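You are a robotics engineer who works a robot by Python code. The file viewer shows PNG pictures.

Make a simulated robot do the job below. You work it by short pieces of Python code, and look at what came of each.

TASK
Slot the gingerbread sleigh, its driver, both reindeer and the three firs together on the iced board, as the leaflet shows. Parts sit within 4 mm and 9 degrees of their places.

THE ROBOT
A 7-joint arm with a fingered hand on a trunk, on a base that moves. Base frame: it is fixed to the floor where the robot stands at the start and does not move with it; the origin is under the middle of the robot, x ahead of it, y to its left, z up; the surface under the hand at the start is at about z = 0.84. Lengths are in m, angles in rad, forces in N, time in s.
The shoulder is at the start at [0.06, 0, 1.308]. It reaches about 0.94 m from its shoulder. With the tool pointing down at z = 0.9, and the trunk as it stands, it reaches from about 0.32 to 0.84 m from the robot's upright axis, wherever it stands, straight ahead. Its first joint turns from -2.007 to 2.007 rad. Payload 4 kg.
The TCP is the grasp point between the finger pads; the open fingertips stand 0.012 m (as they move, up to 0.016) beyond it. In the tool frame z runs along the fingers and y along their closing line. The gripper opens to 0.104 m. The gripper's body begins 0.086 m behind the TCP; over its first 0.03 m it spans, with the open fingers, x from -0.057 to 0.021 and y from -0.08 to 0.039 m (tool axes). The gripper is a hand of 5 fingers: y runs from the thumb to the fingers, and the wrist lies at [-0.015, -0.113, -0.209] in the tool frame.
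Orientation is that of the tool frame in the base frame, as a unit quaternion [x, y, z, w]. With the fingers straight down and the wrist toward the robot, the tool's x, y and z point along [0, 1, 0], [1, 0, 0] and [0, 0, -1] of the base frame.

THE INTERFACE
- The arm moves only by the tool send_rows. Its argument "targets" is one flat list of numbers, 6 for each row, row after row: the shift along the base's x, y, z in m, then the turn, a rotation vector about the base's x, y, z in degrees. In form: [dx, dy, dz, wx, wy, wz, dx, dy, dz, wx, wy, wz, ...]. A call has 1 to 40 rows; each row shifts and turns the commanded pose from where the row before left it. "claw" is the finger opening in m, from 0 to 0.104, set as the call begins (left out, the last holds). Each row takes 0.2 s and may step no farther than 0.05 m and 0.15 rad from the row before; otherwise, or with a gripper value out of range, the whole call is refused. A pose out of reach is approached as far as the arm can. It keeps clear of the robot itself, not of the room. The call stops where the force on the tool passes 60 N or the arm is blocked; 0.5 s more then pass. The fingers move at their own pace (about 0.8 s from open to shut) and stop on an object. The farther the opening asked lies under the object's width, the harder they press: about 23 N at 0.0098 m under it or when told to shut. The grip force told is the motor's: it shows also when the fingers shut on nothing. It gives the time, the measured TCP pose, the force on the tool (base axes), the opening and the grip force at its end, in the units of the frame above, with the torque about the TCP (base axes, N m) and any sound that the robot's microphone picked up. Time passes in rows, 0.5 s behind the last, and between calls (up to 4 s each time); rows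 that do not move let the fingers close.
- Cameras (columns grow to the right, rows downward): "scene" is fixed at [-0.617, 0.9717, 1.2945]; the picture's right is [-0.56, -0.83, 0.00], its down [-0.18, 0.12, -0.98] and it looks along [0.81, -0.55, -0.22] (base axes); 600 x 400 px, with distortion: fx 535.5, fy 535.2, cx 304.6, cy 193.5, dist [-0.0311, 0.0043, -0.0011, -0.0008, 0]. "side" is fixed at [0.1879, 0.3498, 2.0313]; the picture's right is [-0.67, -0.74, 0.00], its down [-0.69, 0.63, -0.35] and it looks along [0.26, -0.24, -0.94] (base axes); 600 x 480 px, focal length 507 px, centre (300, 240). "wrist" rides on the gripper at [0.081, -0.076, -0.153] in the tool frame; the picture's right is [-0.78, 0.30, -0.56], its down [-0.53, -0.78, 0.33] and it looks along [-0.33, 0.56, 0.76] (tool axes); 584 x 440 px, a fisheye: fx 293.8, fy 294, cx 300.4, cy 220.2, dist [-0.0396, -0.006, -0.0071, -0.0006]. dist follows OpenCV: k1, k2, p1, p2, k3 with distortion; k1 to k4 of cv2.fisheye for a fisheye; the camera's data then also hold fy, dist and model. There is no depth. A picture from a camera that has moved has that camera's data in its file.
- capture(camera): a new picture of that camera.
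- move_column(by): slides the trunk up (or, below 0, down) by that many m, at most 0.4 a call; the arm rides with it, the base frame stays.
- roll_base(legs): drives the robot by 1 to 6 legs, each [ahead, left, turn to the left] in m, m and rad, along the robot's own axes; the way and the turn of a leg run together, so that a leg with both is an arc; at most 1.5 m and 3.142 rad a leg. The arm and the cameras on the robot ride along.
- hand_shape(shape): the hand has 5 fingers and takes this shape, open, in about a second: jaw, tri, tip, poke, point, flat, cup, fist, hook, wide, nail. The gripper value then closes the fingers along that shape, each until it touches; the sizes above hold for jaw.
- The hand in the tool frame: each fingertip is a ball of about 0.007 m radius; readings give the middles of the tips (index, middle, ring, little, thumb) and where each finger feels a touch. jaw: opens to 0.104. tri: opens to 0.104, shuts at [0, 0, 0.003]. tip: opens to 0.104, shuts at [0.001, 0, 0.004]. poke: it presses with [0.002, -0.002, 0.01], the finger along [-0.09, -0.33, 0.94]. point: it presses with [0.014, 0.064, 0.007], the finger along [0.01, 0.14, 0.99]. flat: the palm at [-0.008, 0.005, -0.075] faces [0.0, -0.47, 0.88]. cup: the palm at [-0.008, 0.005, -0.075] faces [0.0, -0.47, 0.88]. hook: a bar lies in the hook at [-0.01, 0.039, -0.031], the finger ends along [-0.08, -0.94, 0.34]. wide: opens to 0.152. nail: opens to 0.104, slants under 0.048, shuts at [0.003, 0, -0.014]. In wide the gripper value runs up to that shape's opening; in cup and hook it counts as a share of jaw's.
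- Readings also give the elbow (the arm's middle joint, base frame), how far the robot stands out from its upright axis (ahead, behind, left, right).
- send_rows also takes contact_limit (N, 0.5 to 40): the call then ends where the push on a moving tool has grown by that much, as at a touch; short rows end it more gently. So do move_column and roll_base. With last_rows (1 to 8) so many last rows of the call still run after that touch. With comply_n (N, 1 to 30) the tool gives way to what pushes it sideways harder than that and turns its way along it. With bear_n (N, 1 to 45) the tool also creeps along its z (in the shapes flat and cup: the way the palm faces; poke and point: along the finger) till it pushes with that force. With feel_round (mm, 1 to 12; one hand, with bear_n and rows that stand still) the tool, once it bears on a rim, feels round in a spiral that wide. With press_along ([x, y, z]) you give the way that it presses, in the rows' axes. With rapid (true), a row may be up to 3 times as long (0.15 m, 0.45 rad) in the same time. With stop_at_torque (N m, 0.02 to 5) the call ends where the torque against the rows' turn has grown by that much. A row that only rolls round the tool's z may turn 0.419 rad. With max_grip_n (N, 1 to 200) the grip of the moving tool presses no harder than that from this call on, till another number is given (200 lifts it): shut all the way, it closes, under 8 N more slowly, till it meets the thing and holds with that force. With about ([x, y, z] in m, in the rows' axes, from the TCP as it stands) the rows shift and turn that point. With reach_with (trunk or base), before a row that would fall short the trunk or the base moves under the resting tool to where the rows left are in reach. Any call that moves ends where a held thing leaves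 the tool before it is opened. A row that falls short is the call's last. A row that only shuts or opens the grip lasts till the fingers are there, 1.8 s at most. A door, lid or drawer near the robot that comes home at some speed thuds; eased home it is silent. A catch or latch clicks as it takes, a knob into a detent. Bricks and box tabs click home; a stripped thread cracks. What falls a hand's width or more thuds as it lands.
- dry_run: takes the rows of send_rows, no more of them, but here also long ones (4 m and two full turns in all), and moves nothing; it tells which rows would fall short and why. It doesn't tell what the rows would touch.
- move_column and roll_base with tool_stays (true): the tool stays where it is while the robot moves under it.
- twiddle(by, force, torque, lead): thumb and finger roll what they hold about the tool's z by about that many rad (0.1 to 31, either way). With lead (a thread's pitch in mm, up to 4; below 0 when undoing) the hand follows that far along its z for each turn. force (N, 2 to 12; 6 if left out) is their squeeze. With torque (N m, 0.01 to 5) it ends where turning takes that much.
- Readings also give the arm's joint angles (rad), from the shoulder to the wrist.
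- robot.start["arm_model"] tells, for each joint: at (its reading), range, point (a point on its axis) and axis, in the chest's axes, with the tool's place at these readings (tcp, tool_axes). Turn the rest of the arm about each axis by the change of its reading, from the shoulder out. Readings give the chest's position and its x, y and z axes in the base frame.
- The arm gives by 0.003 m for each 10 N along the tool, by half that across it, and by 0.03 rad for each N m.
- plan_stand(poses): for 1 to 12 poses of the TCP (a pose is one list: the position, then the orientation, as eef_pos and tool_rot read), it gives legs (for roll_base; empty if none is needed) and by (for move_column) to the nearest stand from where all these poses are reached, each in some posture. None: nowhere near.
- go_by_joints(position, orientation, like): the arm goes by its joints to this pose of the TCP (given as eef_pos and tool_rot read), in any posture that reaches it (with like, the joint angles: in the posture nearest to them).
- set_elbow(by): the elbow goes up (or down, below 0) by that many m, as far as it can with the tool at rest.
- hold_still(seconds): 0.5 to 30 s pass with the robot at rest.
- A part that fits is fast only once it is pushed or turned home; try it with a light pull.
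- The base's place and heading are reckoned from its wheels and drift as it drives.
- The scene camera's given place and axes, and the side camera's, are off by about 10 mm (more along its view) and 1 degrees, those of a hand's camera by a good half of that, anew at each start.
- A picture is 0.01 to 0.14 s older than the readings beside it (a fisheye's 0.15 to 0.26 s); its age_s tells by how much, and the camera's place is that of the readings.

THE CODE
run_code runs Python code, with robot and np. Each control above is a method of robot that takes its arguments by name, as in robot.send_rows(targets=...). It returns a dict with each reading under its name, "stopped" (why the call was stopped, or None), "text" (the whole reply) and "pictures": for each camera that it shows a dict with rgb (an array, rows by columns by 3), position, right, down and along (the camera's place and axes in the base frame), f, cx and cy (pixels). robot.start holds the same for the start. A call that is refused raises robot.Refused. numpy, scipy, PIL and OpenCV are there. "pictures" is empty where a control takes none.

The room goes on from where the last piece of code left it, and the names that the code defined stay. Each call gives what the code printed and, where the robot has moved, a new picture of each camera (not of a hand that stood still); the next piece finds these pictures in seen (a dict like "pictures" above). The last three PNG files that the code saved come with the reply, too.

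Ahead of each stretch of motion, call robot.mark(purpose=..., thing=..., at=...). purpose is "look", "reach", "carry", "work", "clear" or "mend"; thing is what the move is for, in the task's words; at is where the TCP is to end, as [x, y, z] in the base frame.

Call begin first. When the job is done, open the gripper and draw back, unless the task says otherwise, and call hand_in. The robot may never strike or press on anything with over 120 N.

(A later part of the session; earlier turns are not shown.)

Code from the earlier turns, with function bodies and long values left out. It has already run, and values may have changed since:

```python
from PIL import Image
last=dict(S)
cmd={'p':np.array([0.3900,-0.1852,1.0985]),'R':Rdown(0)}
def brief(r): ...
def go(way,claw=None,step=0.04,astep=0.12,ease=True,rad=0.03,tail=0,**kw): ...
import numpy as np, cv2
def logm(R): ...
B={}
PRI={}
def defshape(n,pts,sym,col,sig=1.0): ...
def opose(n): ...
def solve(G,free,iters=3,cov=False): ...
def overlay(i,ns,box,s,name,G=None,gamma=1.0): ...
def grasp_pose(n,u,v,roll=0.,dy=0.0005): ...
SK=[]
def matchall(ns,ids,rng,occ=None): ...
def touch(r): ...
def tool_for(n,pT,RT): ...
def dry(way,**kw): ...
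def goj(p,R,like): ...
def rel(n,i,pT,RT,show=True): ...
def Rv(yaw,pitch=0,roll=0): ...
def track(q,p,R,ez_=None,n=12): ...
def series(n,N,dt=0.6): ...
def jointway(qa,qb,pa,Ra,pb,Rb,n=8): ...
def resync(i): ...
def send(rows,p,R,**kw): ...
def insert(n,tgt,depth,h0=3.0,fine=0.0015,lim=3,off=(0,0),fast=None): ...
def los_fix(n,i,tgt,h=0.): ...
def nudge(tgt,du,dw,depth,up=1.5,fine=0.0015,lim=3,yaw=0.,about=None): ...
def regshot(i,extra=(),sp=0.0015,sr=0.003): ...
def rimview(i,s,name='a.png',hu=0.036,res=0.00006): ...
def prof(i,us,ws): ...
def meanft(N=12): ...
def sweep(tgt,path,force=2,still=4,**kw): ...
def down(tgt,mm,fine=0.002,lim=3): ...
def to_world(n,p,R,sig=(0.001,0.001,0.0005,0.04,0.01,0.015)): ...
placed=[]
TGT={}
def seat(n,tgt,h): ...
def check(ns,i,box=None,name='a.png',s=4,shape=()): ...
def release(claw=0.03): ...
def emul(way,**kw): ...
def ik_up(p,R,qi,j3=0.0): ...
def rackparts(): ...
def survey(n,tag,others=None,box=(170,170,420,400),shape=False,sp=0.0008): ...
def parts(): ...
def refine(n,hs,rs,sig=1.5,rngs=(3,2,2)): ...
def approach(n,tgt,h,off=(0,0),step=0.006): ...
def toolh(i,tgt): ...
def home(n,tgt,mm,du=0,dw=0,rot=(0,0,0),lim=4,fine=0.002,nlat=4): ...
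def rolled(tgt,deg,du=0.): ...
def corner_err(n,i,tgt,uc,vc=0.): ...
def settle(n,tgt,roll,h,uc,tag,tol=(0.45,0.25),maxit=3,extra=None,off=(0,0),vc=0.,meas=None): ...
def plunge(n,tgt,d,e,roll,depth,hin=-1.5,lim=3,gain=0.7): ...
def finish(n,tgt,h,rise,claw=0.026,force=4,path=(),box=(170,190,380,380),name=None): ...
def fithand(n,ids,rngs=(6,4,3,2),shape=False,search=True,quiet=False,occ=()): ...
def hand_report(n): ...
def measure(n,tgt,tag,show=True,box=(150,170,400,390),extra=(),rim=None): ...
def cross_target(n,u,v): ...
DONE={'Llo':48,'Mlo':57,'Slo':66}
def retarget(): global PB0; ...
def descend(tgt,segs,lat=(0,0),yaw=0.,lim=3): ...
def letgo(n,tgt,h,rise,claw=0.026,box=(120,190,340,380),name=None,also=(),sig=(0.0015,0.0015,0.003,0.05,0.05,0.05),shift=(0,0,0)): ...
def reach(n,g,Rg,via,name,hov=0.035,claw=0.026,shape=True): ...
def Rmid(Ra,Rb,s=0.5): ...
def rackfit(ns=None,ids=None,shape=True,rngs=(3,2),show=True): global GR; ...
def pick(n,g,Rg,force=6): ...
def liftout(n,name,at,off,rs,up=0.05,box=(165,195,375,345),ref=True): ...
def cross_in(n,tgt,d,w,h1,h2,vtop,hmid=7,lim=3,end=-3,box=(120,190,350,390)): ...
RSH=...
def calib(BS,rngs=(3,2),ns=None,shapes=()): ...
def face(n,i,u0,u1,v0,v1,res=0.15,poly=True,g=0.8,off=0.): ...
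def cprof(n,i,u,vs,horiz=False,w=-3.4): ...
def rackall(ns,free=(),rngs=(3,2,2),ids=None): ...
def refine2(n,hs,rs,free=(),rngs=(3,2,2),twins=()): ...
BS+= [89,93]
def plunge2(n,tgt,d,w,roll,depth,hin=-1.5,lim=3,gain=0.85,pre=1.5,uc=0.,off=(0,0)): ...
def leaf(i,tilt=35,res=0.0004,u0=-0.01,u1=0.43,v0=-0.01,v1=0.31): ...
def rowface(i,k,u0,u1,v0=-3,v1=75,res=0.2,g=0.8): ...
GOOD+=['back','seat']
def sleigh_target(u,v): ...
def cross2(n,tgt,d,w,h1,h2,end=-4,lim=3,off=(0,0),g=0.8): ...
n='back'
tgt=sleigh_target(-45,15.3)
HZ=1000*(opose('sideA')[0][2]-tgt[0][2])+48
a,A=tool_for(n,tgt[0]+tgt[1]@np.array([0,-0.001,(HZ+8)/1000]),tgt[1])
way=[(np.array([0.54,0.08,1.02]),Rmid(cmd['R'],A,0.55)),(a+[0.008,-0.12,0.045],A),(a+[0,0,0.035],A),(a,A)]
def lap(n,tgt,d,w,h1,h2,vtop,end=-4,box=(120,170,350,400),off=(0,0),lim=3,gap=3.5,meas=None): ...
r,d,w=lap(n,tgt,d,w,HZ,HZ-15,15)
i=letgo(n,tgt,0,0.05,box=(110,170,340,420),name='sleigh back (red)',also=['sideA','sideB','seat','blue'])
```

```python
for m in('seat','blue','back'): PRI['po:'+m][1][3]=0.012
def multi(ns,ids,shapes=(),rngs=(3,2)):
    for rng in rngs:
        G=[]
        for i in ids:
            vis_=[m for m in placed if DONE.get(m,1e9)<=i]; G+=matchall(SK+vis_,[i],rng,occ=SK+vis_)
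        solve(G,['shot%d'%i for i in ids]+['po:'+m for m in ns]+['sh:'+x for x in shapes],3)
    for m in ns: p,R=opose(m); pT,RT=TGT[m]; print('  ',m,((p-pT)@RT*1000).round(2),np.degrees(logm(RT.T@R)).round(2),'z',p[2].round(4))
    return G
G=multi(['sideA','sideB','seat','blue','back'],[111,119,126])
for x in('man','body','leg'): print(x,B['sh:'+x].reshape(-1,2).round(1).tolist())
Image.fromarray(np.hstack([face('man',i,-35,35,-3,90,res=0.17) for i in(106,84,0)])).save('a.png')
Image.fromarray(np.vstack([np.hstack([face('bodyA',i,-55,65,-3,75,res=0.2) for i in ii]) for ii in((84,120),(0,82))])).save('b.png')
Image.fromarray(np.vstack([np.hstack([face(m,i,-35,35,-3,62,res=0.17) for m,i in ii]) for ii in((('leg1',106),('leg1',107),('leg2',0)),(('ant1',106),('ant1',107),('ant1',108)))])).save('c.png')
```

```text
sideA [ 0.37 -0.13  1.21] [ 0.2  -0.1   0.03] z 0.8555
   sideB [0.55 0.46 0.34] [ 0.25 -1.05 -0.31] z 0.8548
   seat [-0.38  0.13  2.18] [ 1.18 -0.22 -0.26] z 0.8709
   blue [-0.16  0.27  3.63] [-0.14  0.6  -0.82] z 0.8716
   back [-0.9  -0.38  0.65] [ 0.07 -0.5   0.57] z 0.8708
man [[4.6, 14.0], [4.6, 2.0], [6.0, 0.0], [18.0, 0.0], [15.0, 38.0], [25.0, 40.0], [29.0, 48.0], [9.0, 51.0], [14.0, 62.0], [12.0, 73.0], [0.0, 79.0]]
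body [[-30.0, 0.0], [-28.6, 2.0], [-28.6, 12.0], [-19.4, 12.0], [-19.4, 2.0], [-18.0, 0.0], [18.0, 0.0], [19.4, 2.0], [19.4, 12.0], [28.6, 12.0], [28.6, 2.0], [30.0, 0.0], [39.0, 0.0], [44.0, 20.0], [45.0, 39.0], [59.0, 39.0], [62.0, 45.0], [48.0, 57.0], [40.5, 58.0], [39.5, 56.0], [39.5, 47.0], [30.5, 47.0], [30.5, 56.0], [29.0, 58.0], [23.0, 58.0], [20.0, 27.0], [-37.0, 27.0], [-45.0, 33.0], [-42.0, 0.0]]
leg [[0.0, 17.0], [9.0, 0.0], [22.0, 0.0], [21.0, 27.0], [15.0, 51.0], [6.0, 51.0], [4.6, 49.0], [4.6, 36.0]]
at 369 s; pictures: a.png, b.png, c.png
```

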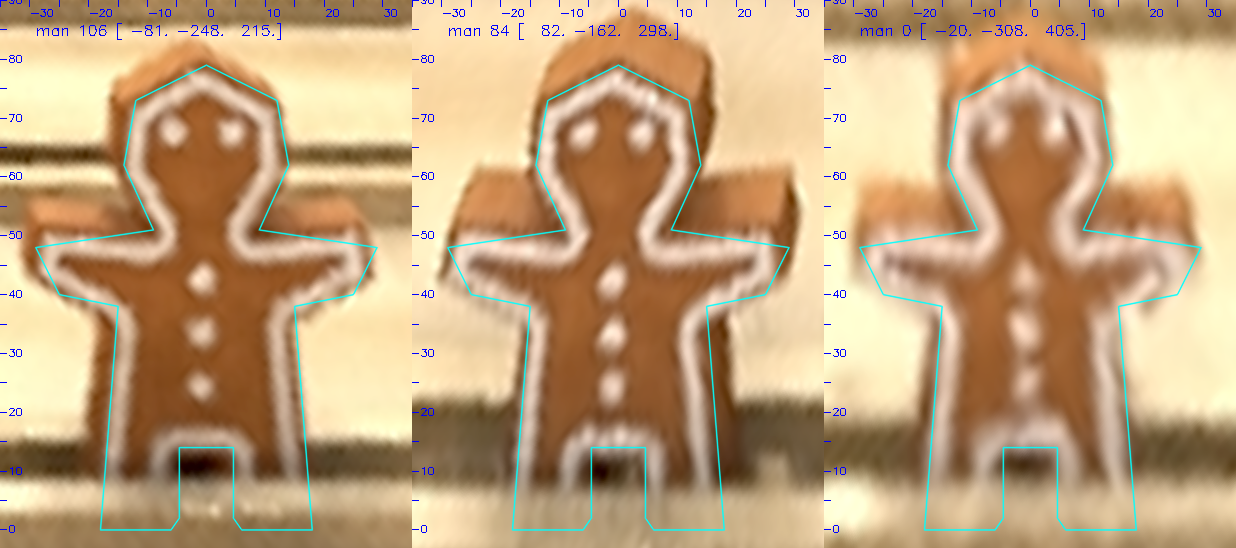

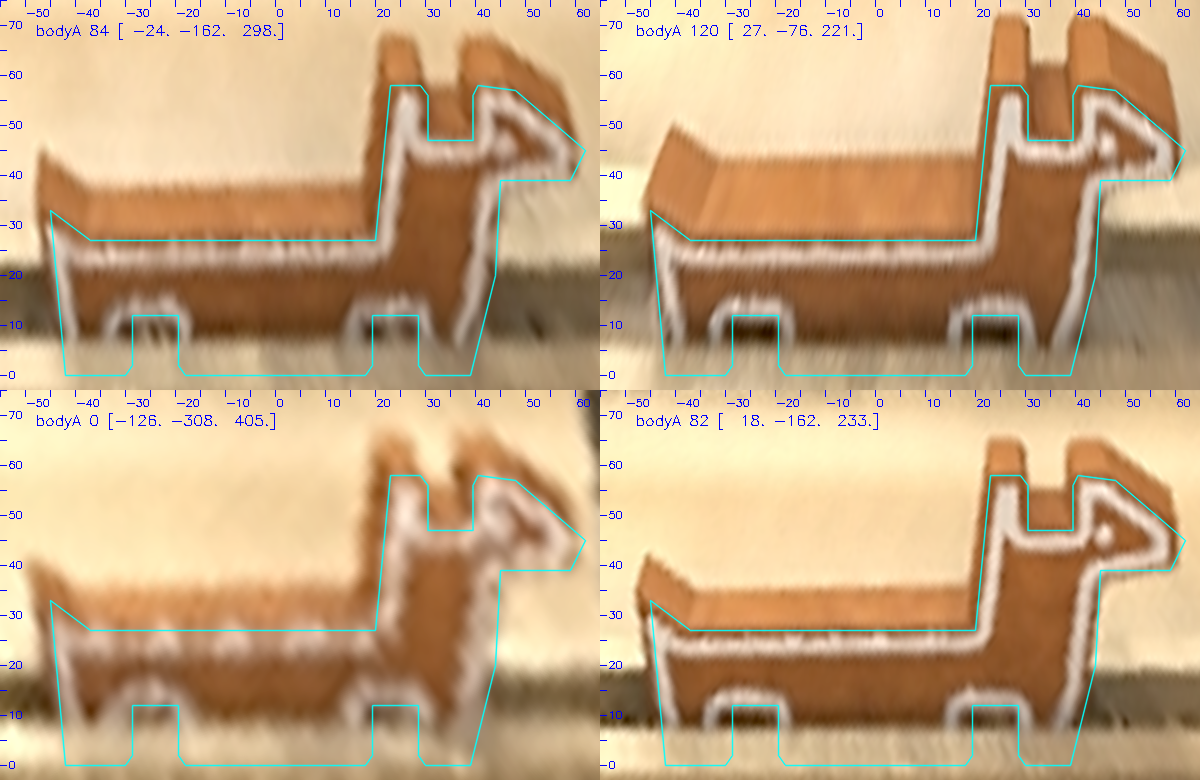

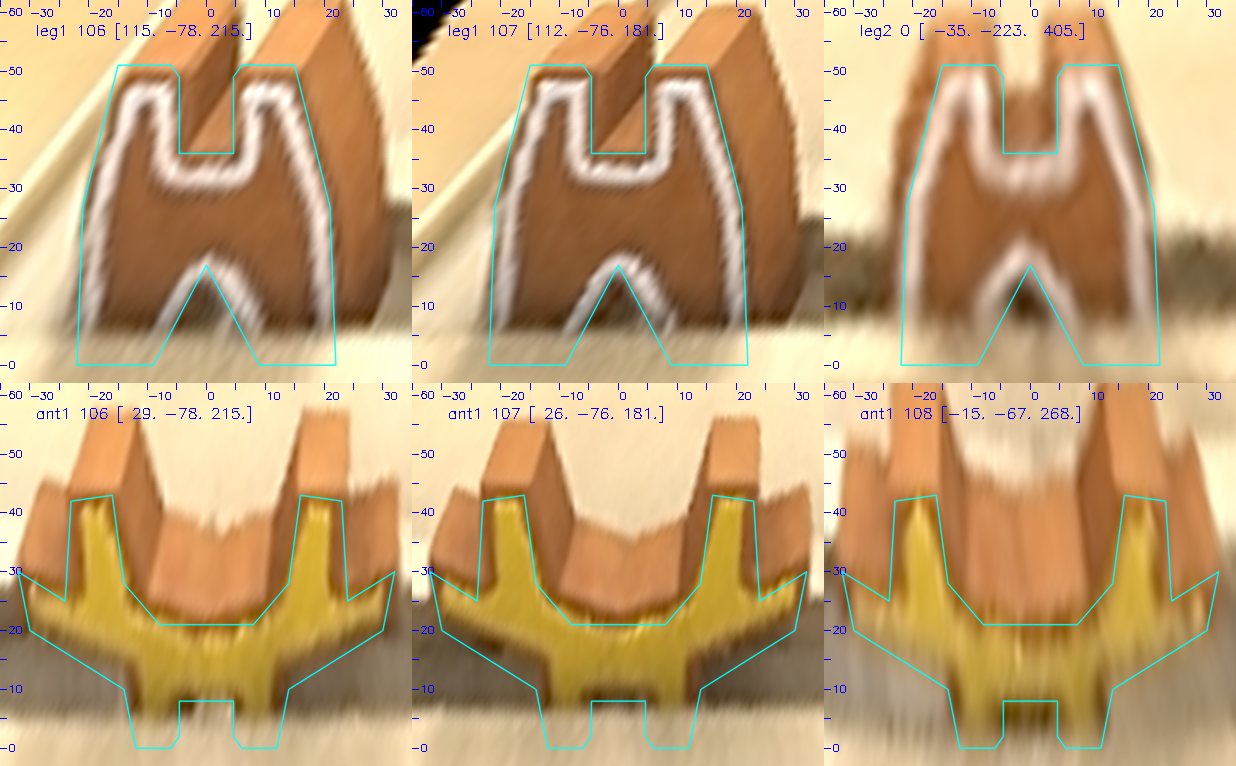

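```python
defshape('man',[(4.6,13),(4.6,2),(6,0),(18,0),(14.5,36),(26,41),(28.5,50),(8,50.5),(13.5,62),(12,73),(0,79.5)],1,'brown',1.5); PRI['sh:man'][1].reshape(-1,2)[:3]=[[0.3,1],[0.3,0.3],[0.3,1e-3]]
defshape('leg',[(0,15),(9,0),(24,0),(21,27),(15,50),(6,50),(4.6,48),(4.6,35)],1,'brown',1.5); PRI['sh:leg'][1].reshape(-1,2)[5:,0]=0.3; PRI['sh:leg'][1].reshape(-1,2)[2,0]=0.6
defshape('antler',[(4.6,8),(4.6,2),(6,0),(13,0),(13,14),(33,22),(32,31),(23,27),(23,44),(15,44),(11,26),(0,22.5)],1,'yellow',1.5); PRI['sh:antler'][1].reshape(-1,2)[:3]=[[0.3,1],[0.3,0.3],[0.3,1e-3]]
bd=B['sh:body'].reshape(-1,2).copy(); bd[[2,3,8,9],1]=11.5; bd[12:18]=[(39,0),(43,20),(45,39),(59.5,39),(61.5,46),(47.5,58)]; bd[26:]=[(-38,27),(-46,33.5),(-42,0)]; bd[25]=(20.5,27)
defshape('body',bd,0,'brown',1.5); sg=PRI['sh:body'][1].reshape(-1,2); sg[:12,0]=0.3; sg[[1,4,7,10],1]=0.3
for i in(107,114,122):
    if i not in RSH: RSH.append(i)
NS=['man','bodyA','bodyB','leg1','leg2','leg3','leg4','ant1','ant2']
G=rackall(NS,['ice:brown','ice:yellow'],rngs=(3,2,2))
Image.fromarray(np.vstack([np.hstack([face(m,i,-35,35,-3,85,res=0.17) for m,i in ii]) for ii in((('man',106),('leg1',107),('ant1',107)),)])).save('a.png')
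overlay(84,NS,(10,50,300,420),3.5,'b.png',G); overlay(107,NS,(10,50,400,260),3.3,'c.png',G);
```

```text
man@0:71/97 0.19 bodyA@0:75/91 0.15 bodyB@0:86/112 0.16 leg1@0:38/52 0.11 leg2@0:45/55 0.13 leg3@0:39/50 0.14 ant1@0:53/77 0.28 ant2@0:49/74 0.24 man@3:72/98 0.15 bodyA@3:46/65 0.09 bodyB@3:61/78 0.16 leg1@3:35/45 0.15 leg2@3:42/53 0.15 leg3@3:32/49 0.34 ant1@3:54/78 0.25 man@4:77/115 0.15 bodyA@4:12/12 0.24 bodyB@4:11/76 0.51 leg1@4:18/35 0.25 leg2@4:20/31 0.28 leg3@4:23/45 0.10 leg4@4:14/31 0.10 ant1@4:57/57 0.36 ant2@4:36/36 0.29 man@5:34/69 0.15 bodyA@5:33/62 0.11 bodyB@5:25/54 0.28 leg1@5:34/42 0.28 leg2@5:26/52 0.35 man@49:66/123 0.20 bodyA@49:90/164 0.30 bodyB@49:6/7 0.30 leg2@49:16/23 0.11 man@51:59/104 0.23 bodyA@51:62/115 0.33 bodyB@51:15/23 0.20 leg2@51:61/76 0.12 bodyB@58:76/111 0.15 leg1@58:45/78 0.34 leg3@58:43/80 0.35 leg4@58:14/25 0.08 ant1@58:114/115 0.30 ant2@58:50/50 0.24 bodyB@60:73/115 0.20 leg1@60:27/53 0.24 leg2@60:61/98 0.15 leg3@60:27/57 0.21 leg4@60:17/35 0.14 ant1@60:85/85 0.34 ant2@60:40/40 0.36 man@69:37/78 0.14 bodyA@69:9/14 0.63 man@75:35/72 0.22 bodyA@75:21/47 0.28 man@77:33/61 0.32 bodyA@77:24/45 0.45 man@82:148/182 0.11 bodyA@82:210/246 0.09 bodyB@82:226/262 0.10 leg2@82:86/97 0.11 leg3@82:39/70 0.23 leg4@82:50/94 0.21 ant2@82:105/105 0.47 man@84:125/162 0.08 bodyA@84:154/184 0.08 bodyB@84:142/187 0.12 leg2@84:68/83 0.10 leg3@84:23/46 0.27 leg4@84:34/66 0.17 ant2@84:79/79 0.33 man@90:51/145 0.15 bodyA@90:53/78 0.16 bodyB@90:46/82 0.26 leg1@90:10/20 0.31 leg2@90:44/86 0.34 man@92:82/145 0.20 bodyA@92:61/95 0.21 bodyB@92:40/69 0.39 leg1@92:49/62 0.30 leg2@92:36/68 0.43 man@100:65/130 0.20 bodyA@100:50/98 0.26 man@102:56/102 0.37 bodyA@102:42/75 0.33 man@106:169/203 0.15 bodyB@106:5/5 0.10 leg1@106:119/144 0.10 leg2@106:32/32 0.11 leg3@106:29/73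 0.11 leg4@106:6/9 0.28 ant1@106:175/223 0.17 ant2@106:45/82 0.27 bodyB@112:17/22 0.28 leg1@112:49/87 0.27 leg2@112:51/94 0.18 leg3@112:28/58 0.24 ant1@112:102/105 0.30 ant2@112:14/14 0.28 man@120:51/52 0.11 bodyA@120:236/274 0.10 bodyB@120:93/176 0.29 ant2@120:9/12 0.60 man@107:190/223 0.15 bodyA@107:5/5 0.15 leg1@107:148/177 0.11 leg2@107:23/25 0.11 leg3@107:47/71 0.17 ant1@107:233/285 0.18 bodyB@114:22/33 0.26 leg1@114:40/71 0.20 leg2@114:46/87 0.23 leg3@114:24/49 0.16 ant1@114:72/73 0.27 ant2@114:28/28 0.39 man@122:115/155 0.07 bodyA@122:149/196 0.11 bodyB@122:74/137 0.41 leg2@122:27/47 0.34 leg3@122:33/56 0.18 leg4@122:17/48 0.43 ant2@122:92/145 0.25
man [[4.5, 12.9], [4.5, 2.0], [6.0, -0.0], [19.8, -0.0], [15.3, 34.8], [29.5, 42.8], [27.8, 52.3], [8.2, 50.2], [14.8, 60.8], [13.4, 72.7], [-0.0, 80.2]]
body [[-30.0, 0.0], [-28.4, 2.0], [-28.6, 10.7], [-19.5, 10.6], [-19.5, 2.0], [-18.1, -0.0], [18.0, 0.0], [19.5, 2.0], [19.4, 10.7], [28.5, 10.5], [28.4, 2.0], [30.0, 0.0], [38.2, 0.0], [44.4, 19.3], [45.9, 37.0], [61.1, 39.9], [61.6, 48.0], [47.5, 58.4], [40.5, 58.6], [39.8, 56.0], [40.1, 48.0], [31.8, 48.4], [31.6, 55.0], [29.9, 58.5], [23.9, 58.8], [19.9, 27.9], [-37.4, 27.0], [-47.2, 34.7], [-41.2, 0.0]]
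leg [[0.0, 16.1], [8.7, -0.0], [23.9, -0.0], [21.6, 28.4], [14.9, 50.5], [5.9, 50.5], [4.8, 49.5], [4.3, 36.4]]
antler [[4.6, 5.0], [4.6, 2.0], [6.0, 0.0], [13.0, 0.0], [13.8, 15.7], [32.2, 24.1], [32.8, 32.0], [22.3, 27.4], [23.7, 44.5], [15.3, 44.6], [10.5, 25.7], [-0.0, 21.5]]
man [ 0.6005 -0.184   0.8459] [-0.05  0.   -0.04]
bodyA [ 0.6115 -0.2891  0.846 ] [ 0.34 -0.02  0.06]
bodyB [ 0.5274 -0.3066  0.8459] [0.04 0.03 0.01]
leg1 [ 0.4116 -0.008   0.8457] [-0.21  0.02 -0.21]
leg2 [ 0.5171 -0.2073  0.8458] [-0.25  0.03  0.05]
leg3 [ 0.4403 -0.297   0.8458] [-0.63  0.06  0.12]
leg4 [ 0.4573 -0.4668  0.8459] [-0.71  0.02 -0.01]
ant1 [ 0.4214 -0.0925  0.8457] [1.55 0.09 0.1 ]
ant2 [ 0.4504 -0.3815  0.8459] [1.5  0.01 0.26]
{'ice:brown': array([2.  , 0.2 , 2.99, 0.08]), 'ice:yellow': array([2.13, 0.19, 2.5 , 0.5 ])}
at 369 s; pictures: a.png, b.png, c.png
```

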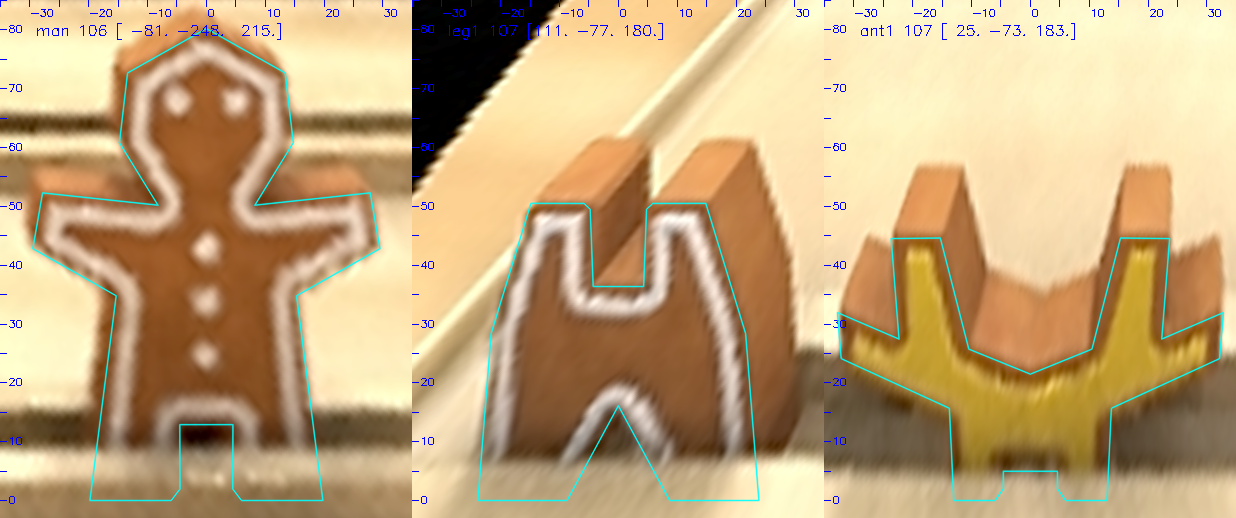

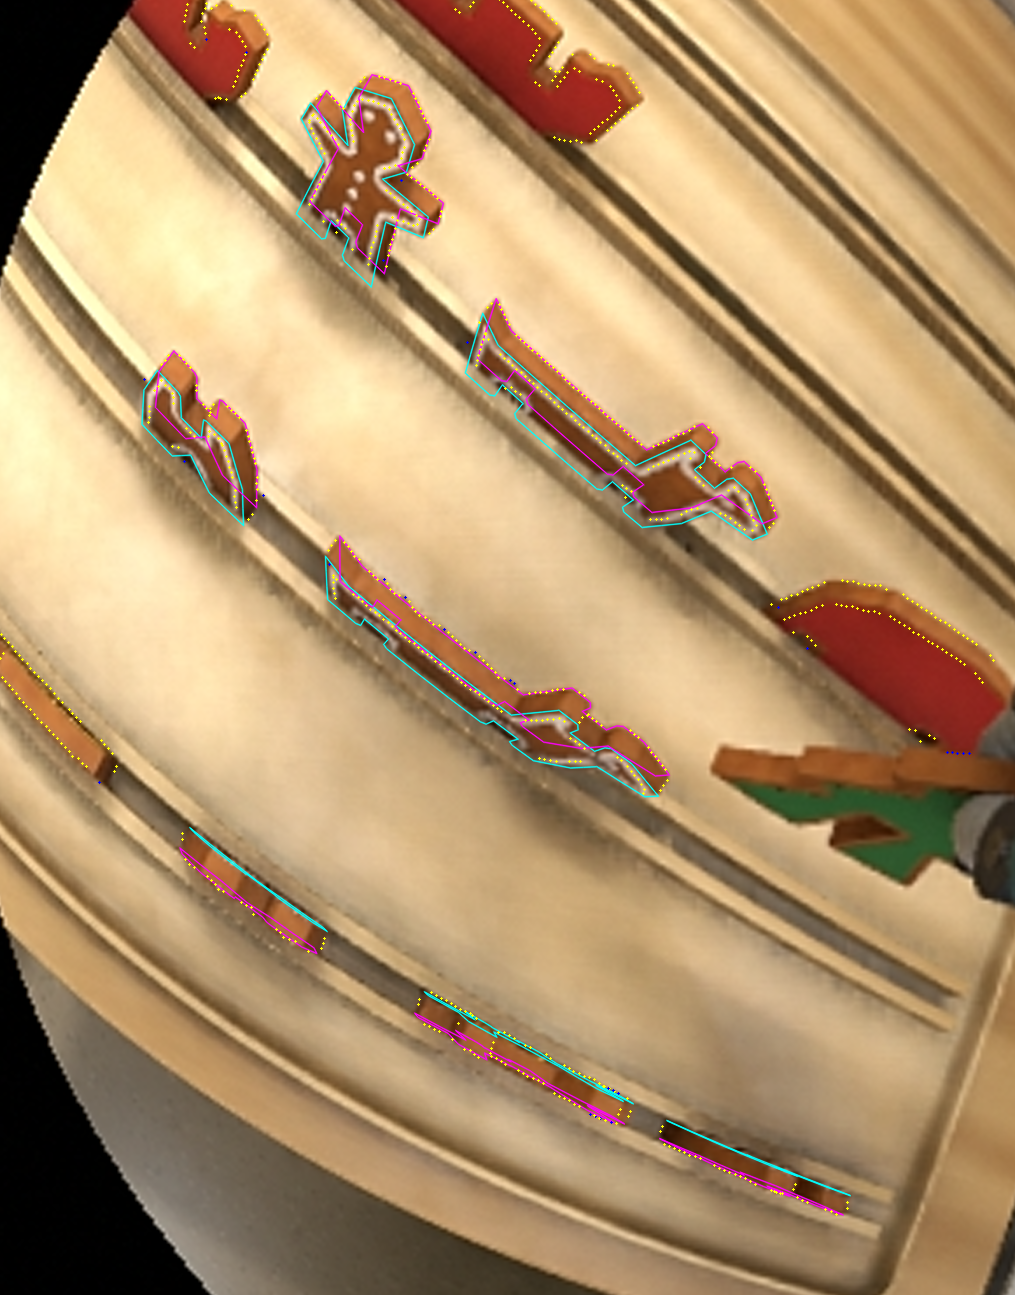

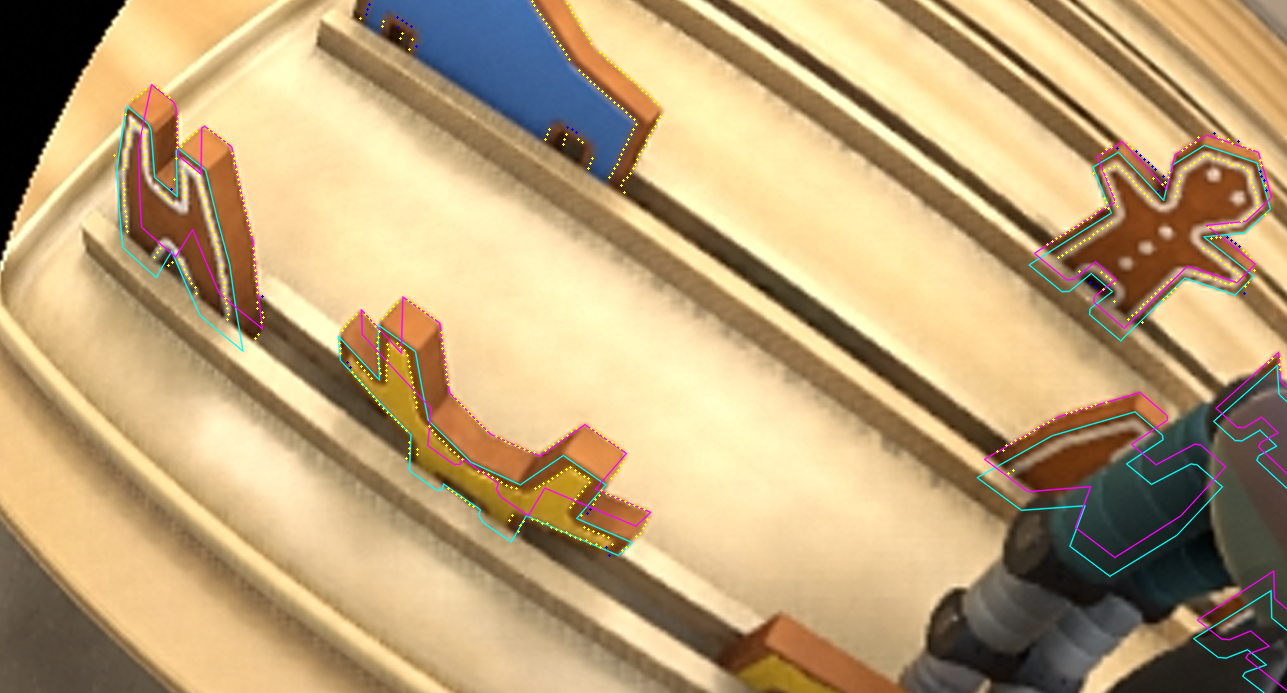

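```python
GOOD+=NS
n='man'; R0=cmd['R'].copy(); tgt=cross_target('seat',0,5.3); print(tgt[0])
g,Rg=grasp_pose(n,0,63); p,R=opose(n); pin=(p-g)@Rg; Rin=Rg.T@R; A=tgt[1]@Rin.T; a=tgt[0]-A@pin
via=[(np.array([0.50,0.50,0.99]),Rmid(R0,Rg,0.08)),(np.array([0.55,0.1,1.0]),Rmid(R0,Rg,0.8))]
way=via+[(g+[0,0.004,0.06],Rg),(g+[0,0,0.035],Rg),(g,Rg)]
emul(way,rad=0.05); dry(way,rad=0.05)
way2=way+[(g+[0,0,0.03],Rg),(g+[-0.01,0.04,0.07],Rg),(np.array([0.53,0.15,1.0]),Rmid(Rg,A,0.5)),(a+[0.005,-0.1,0.075],A),(a+[0,0,0.07],A),(a,A)]
emul(way2,rad=0.05); dry(way2,rad=0.05,step=0.08,astep=0.2)
```

```text
[0.50314356 0.54249719 0.87624864]
emul end [ 0.8   1.02  0.24  1.48 -2.22 -0.32  1.49] lo [-0.7  0.7  0.1  1.3 -2.4 -0.4  1.2] hi [ 0.8  1.   0.8  2.1 -2.1  0.1  1.6]
dry: every row is in reach
emul end [-0.44  1.14  0.8   1.43 -1.7   1.    1.85] lo [-0.7  0.7  0.1  1.3 -2.4 -0.4  1.2] hi [ 0.8  1.1  0.9  2.1 -1.6  1.   1.8]
dry: every row is in reach
at 369 s; pictures: scene, wrist, side
```

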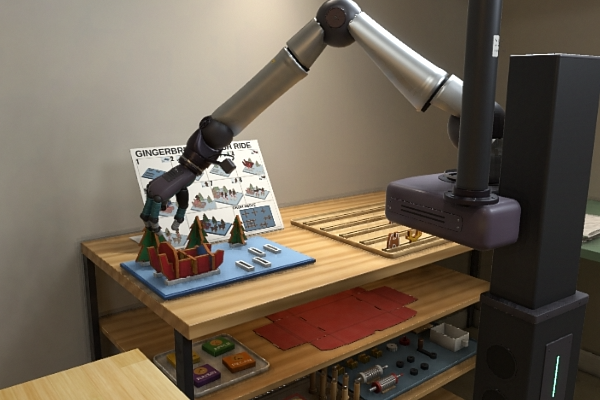

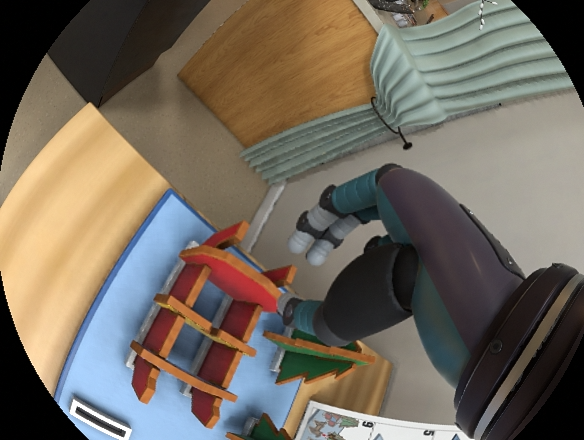

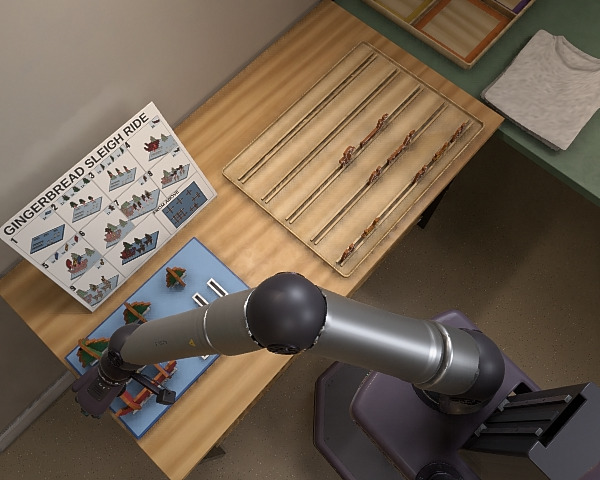

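```python
i=reach(n,g,Rg,via,'driver',shape=False); print(i)
```

```text
emul end [ 0.8   1.02  0.24  1.48 -2.22 -0.32  1.49] lo [-0.7  0.7  0.1  1.3 -2.4 -0.4  1.2] hi [ 0.8  1.   0.8  2.1 -2.1  0.1  1.6]
dry: every row is in reach
t 375.1 pos [0.6003, -0.1849, 0.9488] err [-0.7 -1.   0.9] rot err [-0.56 -0.11  0.2 ] F [-1.1, 0.5, 0.3] T [0.02, 0.01, 0.0] gap 0.0272 grip 0.0 | stopped: None
     ["joints allow a turn about the tool's z of: [3.491, -2.094]"]
[0.75, 0.922, 0.171, 1.518, -2.196, -0.368, 1.518]
man@127:128/170 0.14 bodyA@127:43/138 0.24 leg2@127:43/78 0.40 bodyB@127:66/117 0.28 ant1@127:35/55 0.30 [ 0.3  0.4 -1.4 -0.8 -1.3  0.4]
man [ 0.6005 -0.184   0.8459] [-0.02  0.02 -0.04]
[[4.5, 12.9], [4.5, 2.0], [6.0, -0.0], [19.8, -0.0], [15.3, 34.8], [29.5, 42.8], [27.8, 52.3], [8.2, 50.2], [14.8, 60.8], [13.4, 72.7], [-0.0, 80.2]]
127
at 376 s; pictures: scene, wrist, side, a.png
```

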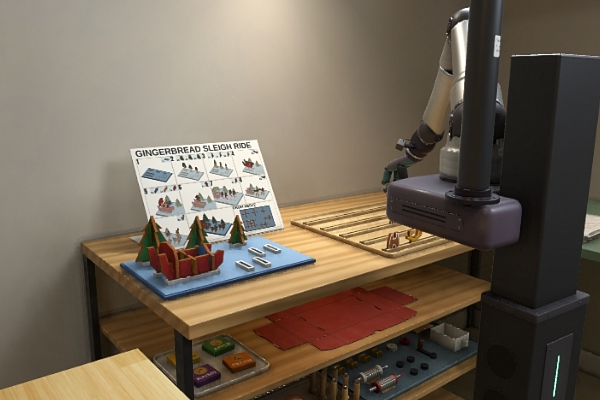

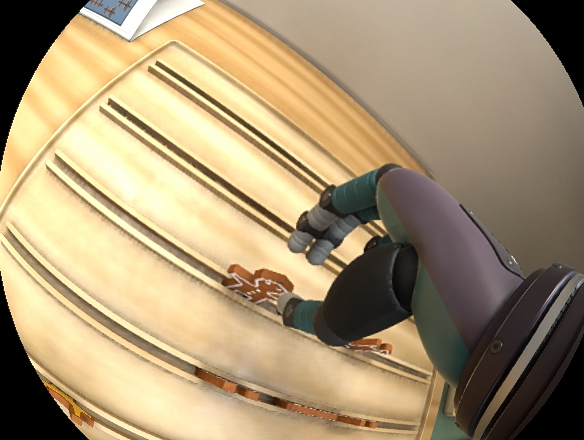

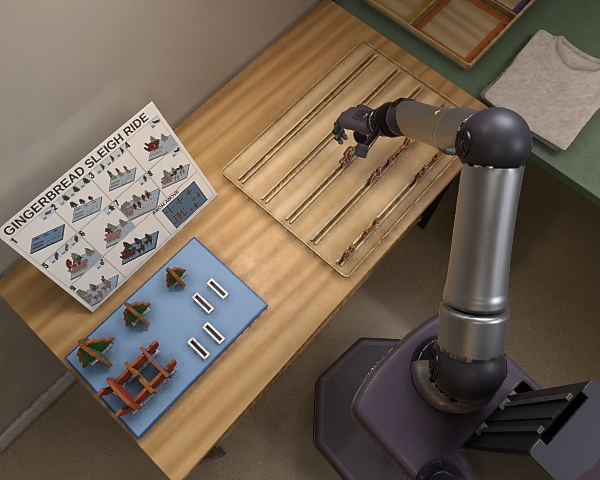

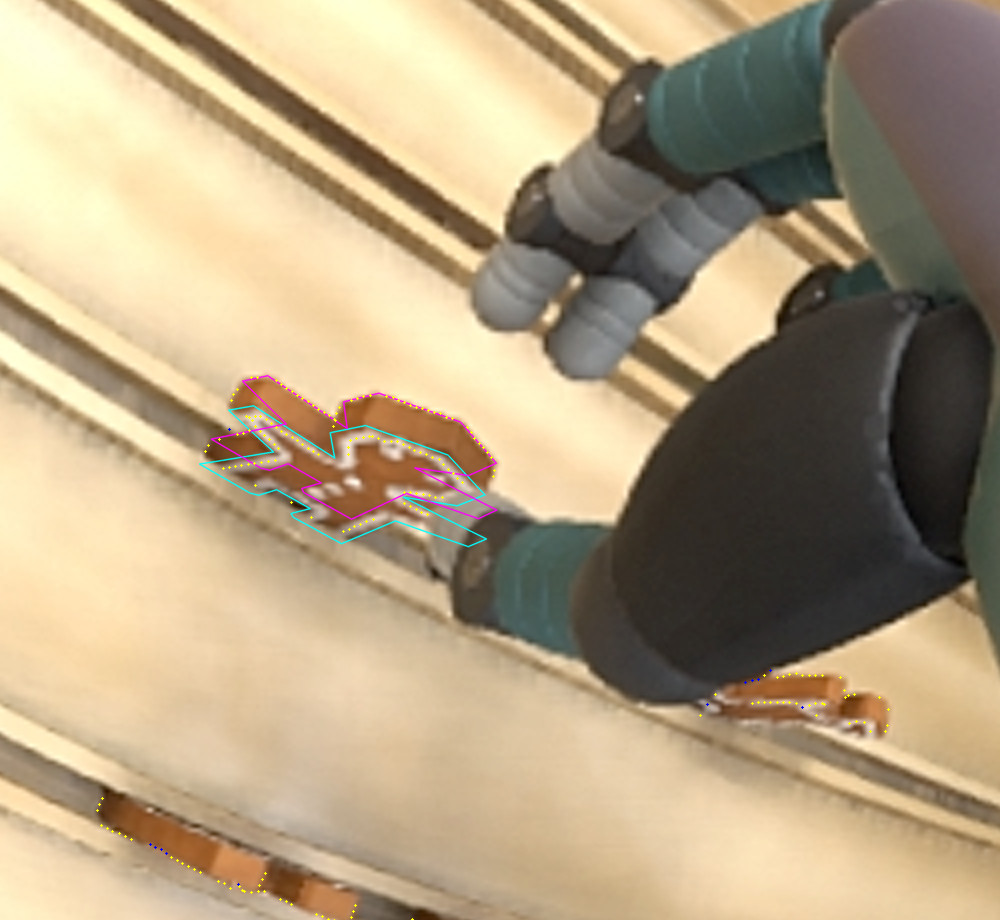

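```python
RSH.append(127)
g,Rg=grasp_pose(n,0,62.5)
i=pick(n,g,Rg); print(i,touch(last))
if i: i=liftout(n,'driver',a,[-0.01,0.04,0.07],None,up=0.035,box=(190,225,340,345),ref=False)
```

```text
t 377.0 pos [0.6021, -0.1845, 0.9124] err [ 1.1 -0.6 -0. ] rot err [-0.08 -0.08  0.27] F [0.2, 0.1, 0.4] T [-0.01, 0.01, -0.03] gap 0.0272 grip 0.0 | stopped: None
     ["joints allow a turn about the tool's z of: [3.316, -1.92]"]
t 378.7 pos [0.6022, -0.1846, 0.9119] err [ 1.2 -0.7 -0.5] rot err [-0.08 -0.08  0.27] F [0.4, -0.4, 0.9] T [0.0, 0.0, 0.0] gap 0.0016 grip 5.9 | stopped: None
     ['mean force: [0.04, -0.16, 0.36]', 'touch: [[0.0092, 0.002, 0.0039], [-0.0081, 0.0011, 0.0039], -, -, [0.0001, -0.005, 0.0032]]', "joints allow a turn about the tool's z of: [3.316, -1.92]"]
man in tool [ 0.4 -1.5 65.5] turned [0. 0. 0.] pinch at [ 0.4  0.9 61.5]
128 ['touch: [[0.0092, 0.0023, 0.0042], [-0.0086, 0.0004, 0.0046], -, -, [0.0002, -0.0063, 0.0029]]']
t 381.2 pos [0.5911, -0.1452, 0.9823] err [-0.8 -0.9  0.9] rot err [ 0.2   0.4  -0.12] F [0.2, 0.4, 0.3] T [0.01, 0.01, -0.01] gap 0.0034 grip 5.5 | stopped: None
     ['touch: [[0.009, 0.0027, 0.0027], [-0.0087, 0.0007, 0.0041], -, -, [0.0003, -0.0063, 0.0022]]', "joints allow a turn about the tool's z of: [0.698, -5.411]"]
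man in tool [ 3.3 -5.2 66. ] turned [-2.8  3.2 -2.1] pinch at [-0.2  1.5 62.2]
    man@129:159/214 0.17
['touch: [[0.0089, 0.0018, 0.003], [-0.0092, 0.0006, 0.0037], -, -, [-0.0004, -0.0064, 0.0026]]']
at 382 s; pictures: scene, wrist, side, a.png
```

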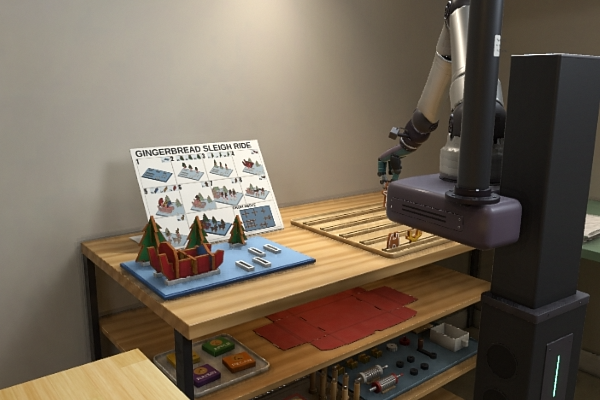

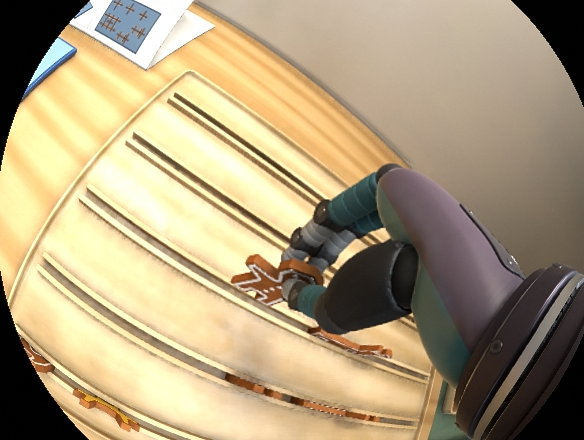

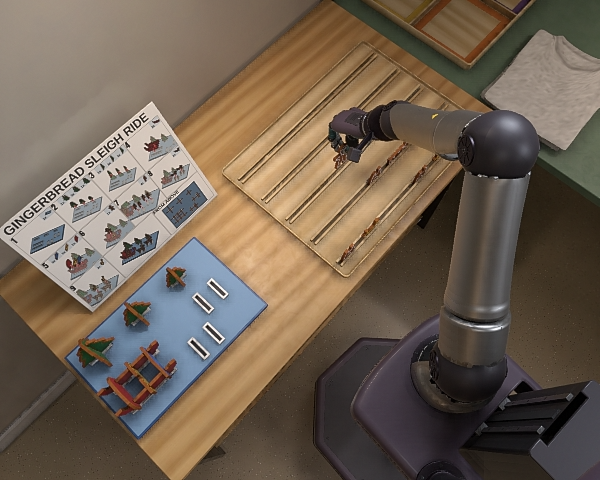

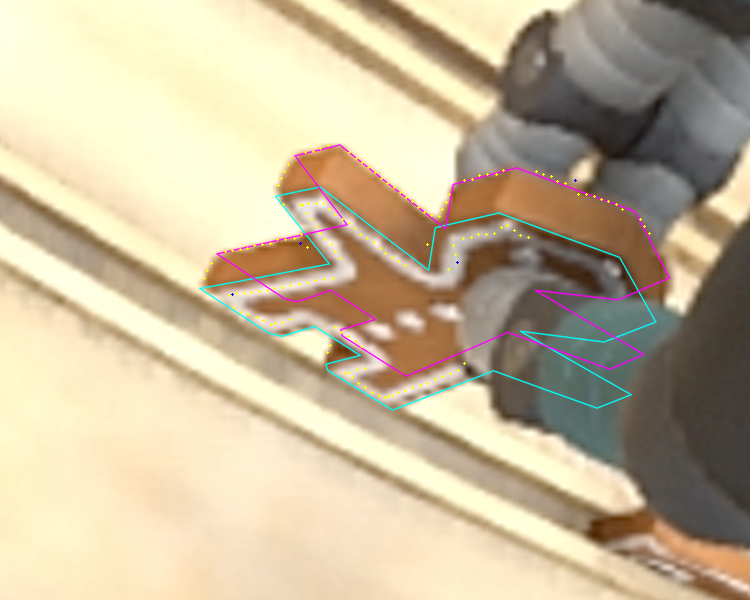

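```python
HZ=32.7-5.3
a,A=tool_for(n,tgt[0]+tgt[1][:,2]*(HZ+9)/1000,tgt[1])
way=[(np.array([0.53,0.15,1.005]),Rmid(cmd['R'],A,0.6)),(a+[0.008,-0.12,0.036],A),(a+[0,0,0.034],A),(a,A)]
emul(way,rad=0.04)
if dry(way,rad=0.04):
    r=go(way,rad=0.04); print(r['joint angles'])
    i,d,w=measure(n,tgt,n+'_hover',extra=placed,box=(140,170,360,370))
```

```text
emul end [-0.42  1.12  0.89  1.44 -1.74  1.1   1.77] lo [-0.4  0.7  0.2  1.4 -2.2 -0.4  1.5] hi [ 0.8  1.1  0.9  2.1 -1.7  1.1  1.8]
dry: every row is in reach
t 386.3 pos [0.5037, 0.5436, 0.9795] err [-1.3  0.5  0.6] rot err [ 0.11 -0.04  0.1 ] F [-0.4, 0.0, -0.4] T [-0.02, 0.0, 0.0] gap 0.0028 grip 5.9 | stopped: None
     ['touch: [[0.0093, 0.0027, 0.003], [-0.0063, 0.0007, 0.0045], -, -, [-0.0006, -0.0044, 0.0027]]', "joints allow a turn about the tool's z of: [1.571, -2.793]"]
[-0.412, 1.138, 0.915, 1.442, -1.768, 1.124, 1.778]
man in tool [ 3.6 -4.8 64.8] turned [-2.5  2.7 -4.7] pinch at [ 0.6  1.8 61. ]
    man@130:155/213 0.16
    board fit 1424 0.32 [-0.3 -0.4  1.   1.3  0.9  1.7] tool [ -1.66   0.15 103.62]
REL man offset u,w,v mm [-1.93 -1.3  38.57] rot deg [ 0.54 -0.14 -2.52]
at 387 s; pictures: scene, wrist, side, a.png
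```

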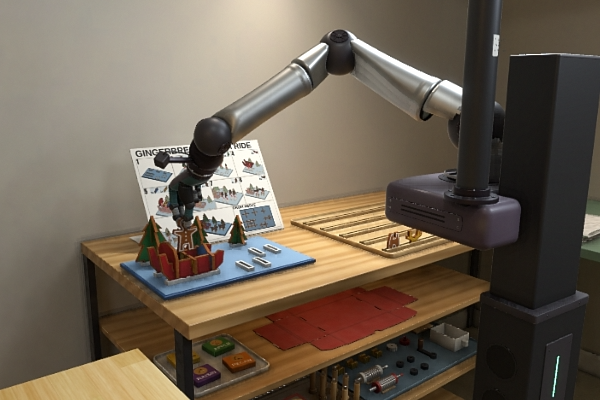

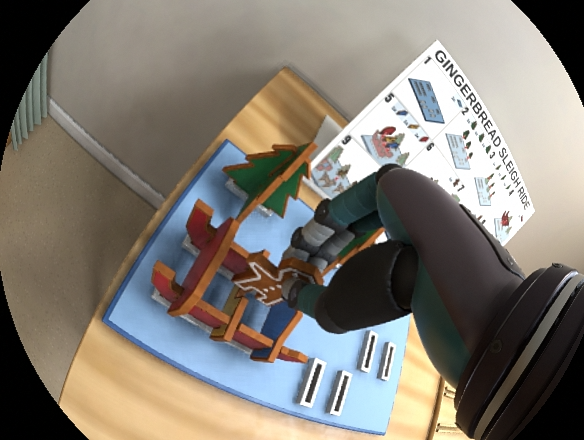

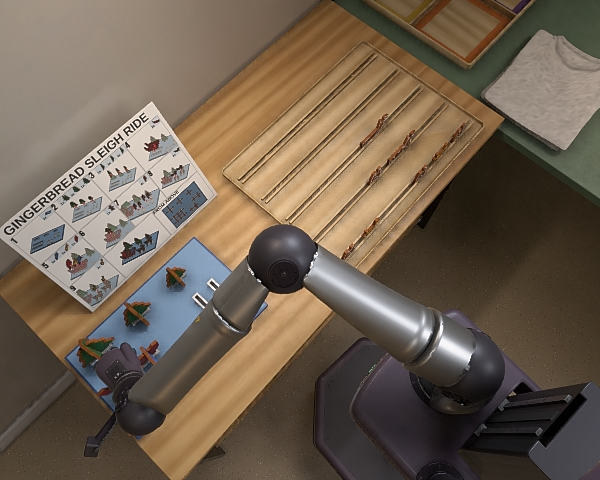

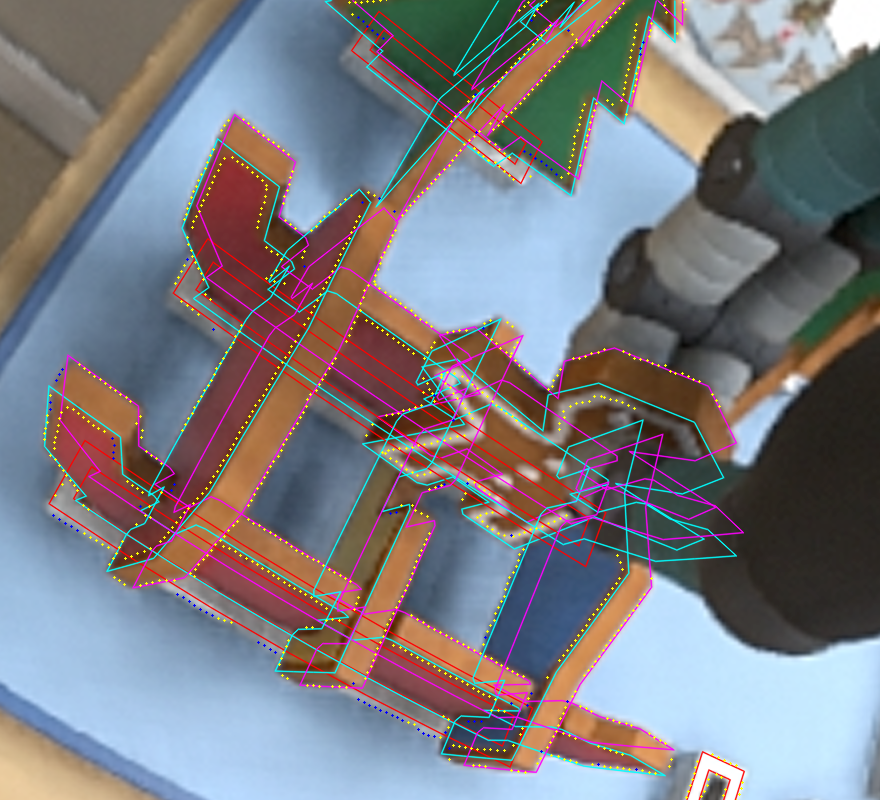

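```python
def multi(ns,ids,shapes=(),rngs=(3,2),held=None):
    for rng in rngs:
        G=[]
        for i in ids:
            vis_=[m for m in placed if DONE.get(m,1e9)<=i]; G+=matchall(SK+vis_,[i],rng,occ=SK+vis_+([held] if held and i==ids[-1] else []))
        solve(G,['shot%d'%i for i in ids]+['po:'+m for m in ns]+['sh:'+x for x in shapes],3)
    for m in ns: p,R=opose(m); pT,RT=TGT[m]; print('  ',m,((p-pT)@RT*1000).round(2),np.degrees(logm(RT.T@R)).round(2),'z',p[2].round(4))
    return G
for m in('sideA','sideB'): PRI['po:'+m][1][4]=0.002
G=multi(['sideA','sideB','seat','blue','back'],[119,126,130],held=n)
tgt=cross_target('seat',0,5.3); resync(130); d,w=rel(n,130,*tgt)
r,d,w=lap(n,tgt,d,w,HZ,HZ-13,13,box=(140,170,360,370))
```

```text
sideA [-0.09  0.15  0.94] [-0.17  0.06  0.16] z 0.8552
   sideB [-0.22  0.64  0.58] [ 0.26 -0.07  0.08] z 0.855
   seat [0.03 0.6  1.7 ] [ 1.11 -0.23 -0.32] z 0.8705
   blue [0.27 0.66 3.  ] [ 0.02  0.45 -0.89] z 0.871
   back [-0.62 -0.15  1.02] [-0.06 -0.47  0.37] z 0.8712
REL man offset u,w,v mm [-1.63 -1.33 38.69] rot deg [ 0.54 -0.25 -2.63]
t 389.2 pos [0.5064, 0.5435, 0.9589] err [1.7 0.  0.2] rot err [-0.08 -0.01 -0.51] F [0.1, 0.0, 0.3] T [0.04, -0.01, 0.01] gap 0.0024 grip 6.6 | stopped: None
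     ['touch: [[0.0088, 0.001, 0.0037], [-0.0074, 0.0012, 0.0036], -, -, [-0.0009, -0.0048, 0.0031]]', "joints allow a turn about the tool's z of: [1.571, -2.793]"]
   went down 20.3
man in tool [ 3.6 -3.7 65.1] turned [-1.2  2.9 -4.1] pinch at [ 0.3  1.9 61.3]
    man@131:154/209 0.16
    board fit 1506 0.25 [ 0.2  0.  -0.1  0.3 -0.5 -1.4] tool [ 0.69  2.38 83.07]
REL man offset u,w,v mm [ 0.68  2.   17.75] rot deg [ 1.66 -0.05 -0.13]
   slot top [ 0.67  1.63 30.75]
t 393.1 pos [0.5044, 0.5424, 0.9416] err [0. 0. 0.] rot err [ 0.03 -0.1  -0.02] F [-0.9, 0.3, 1.7] T [0.0, 0.01, 0.02] gap 0.0025 grip 6.8 | stopped: stopped in row 14: the force on the tool changed by as much as was asked; the commanded pose now lies on the row's line, as far along as the tool got
     ['touch: [[0.0084, 0.0018, 0.0033], [-0.008, 0.0009, 0.004], -, -, [0.0, -0.005, 0.0031]]', "joints allow a turn about the tool's z of: [1.745, -0.873]", "stopped in row 14: the force on the tool changed by as much as was asked; the commanded pose now lies on the row's line, as far along as the tool got"]
   went down 16.8
man in tool [ 3.7 -3.5 65.4] turned [-1.4  3.4 -3.9] pinch at [-0.1  1.5 61.5]
    man@132:131/180 0.14
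    board fit 1665 0.2 [ 0.9  0.2  0.1 -0.4  1.3 -1.1] tool [ 0.68  0.97 66.16]
REL man offset u,w,v mm [0.57 0.77 0.61] rot deg [1.48 0.43 0.1 ]
t 393.6 pos [0.5043, 0.5423, 0.9416] err [-0.3 -0.1 -0.3] rot err [ 0.01 -0.11 -0.03] F [-0.3, -0.2, 1.8] T [-0.01, -0.02, 0.0] gap 0.0025 grip 5.9 | stopped: None
     ['mean force: [-0.1, 0.11, 1.95]', 'touch: [[0.0093, 0.0013, 0.0029], [-0.0082, 0.0015, 0.0038], -, -, [-0.0008, -0.0045, 0.0027]]']
at 394 s; pictures: scene, wrist, side, a.png
```

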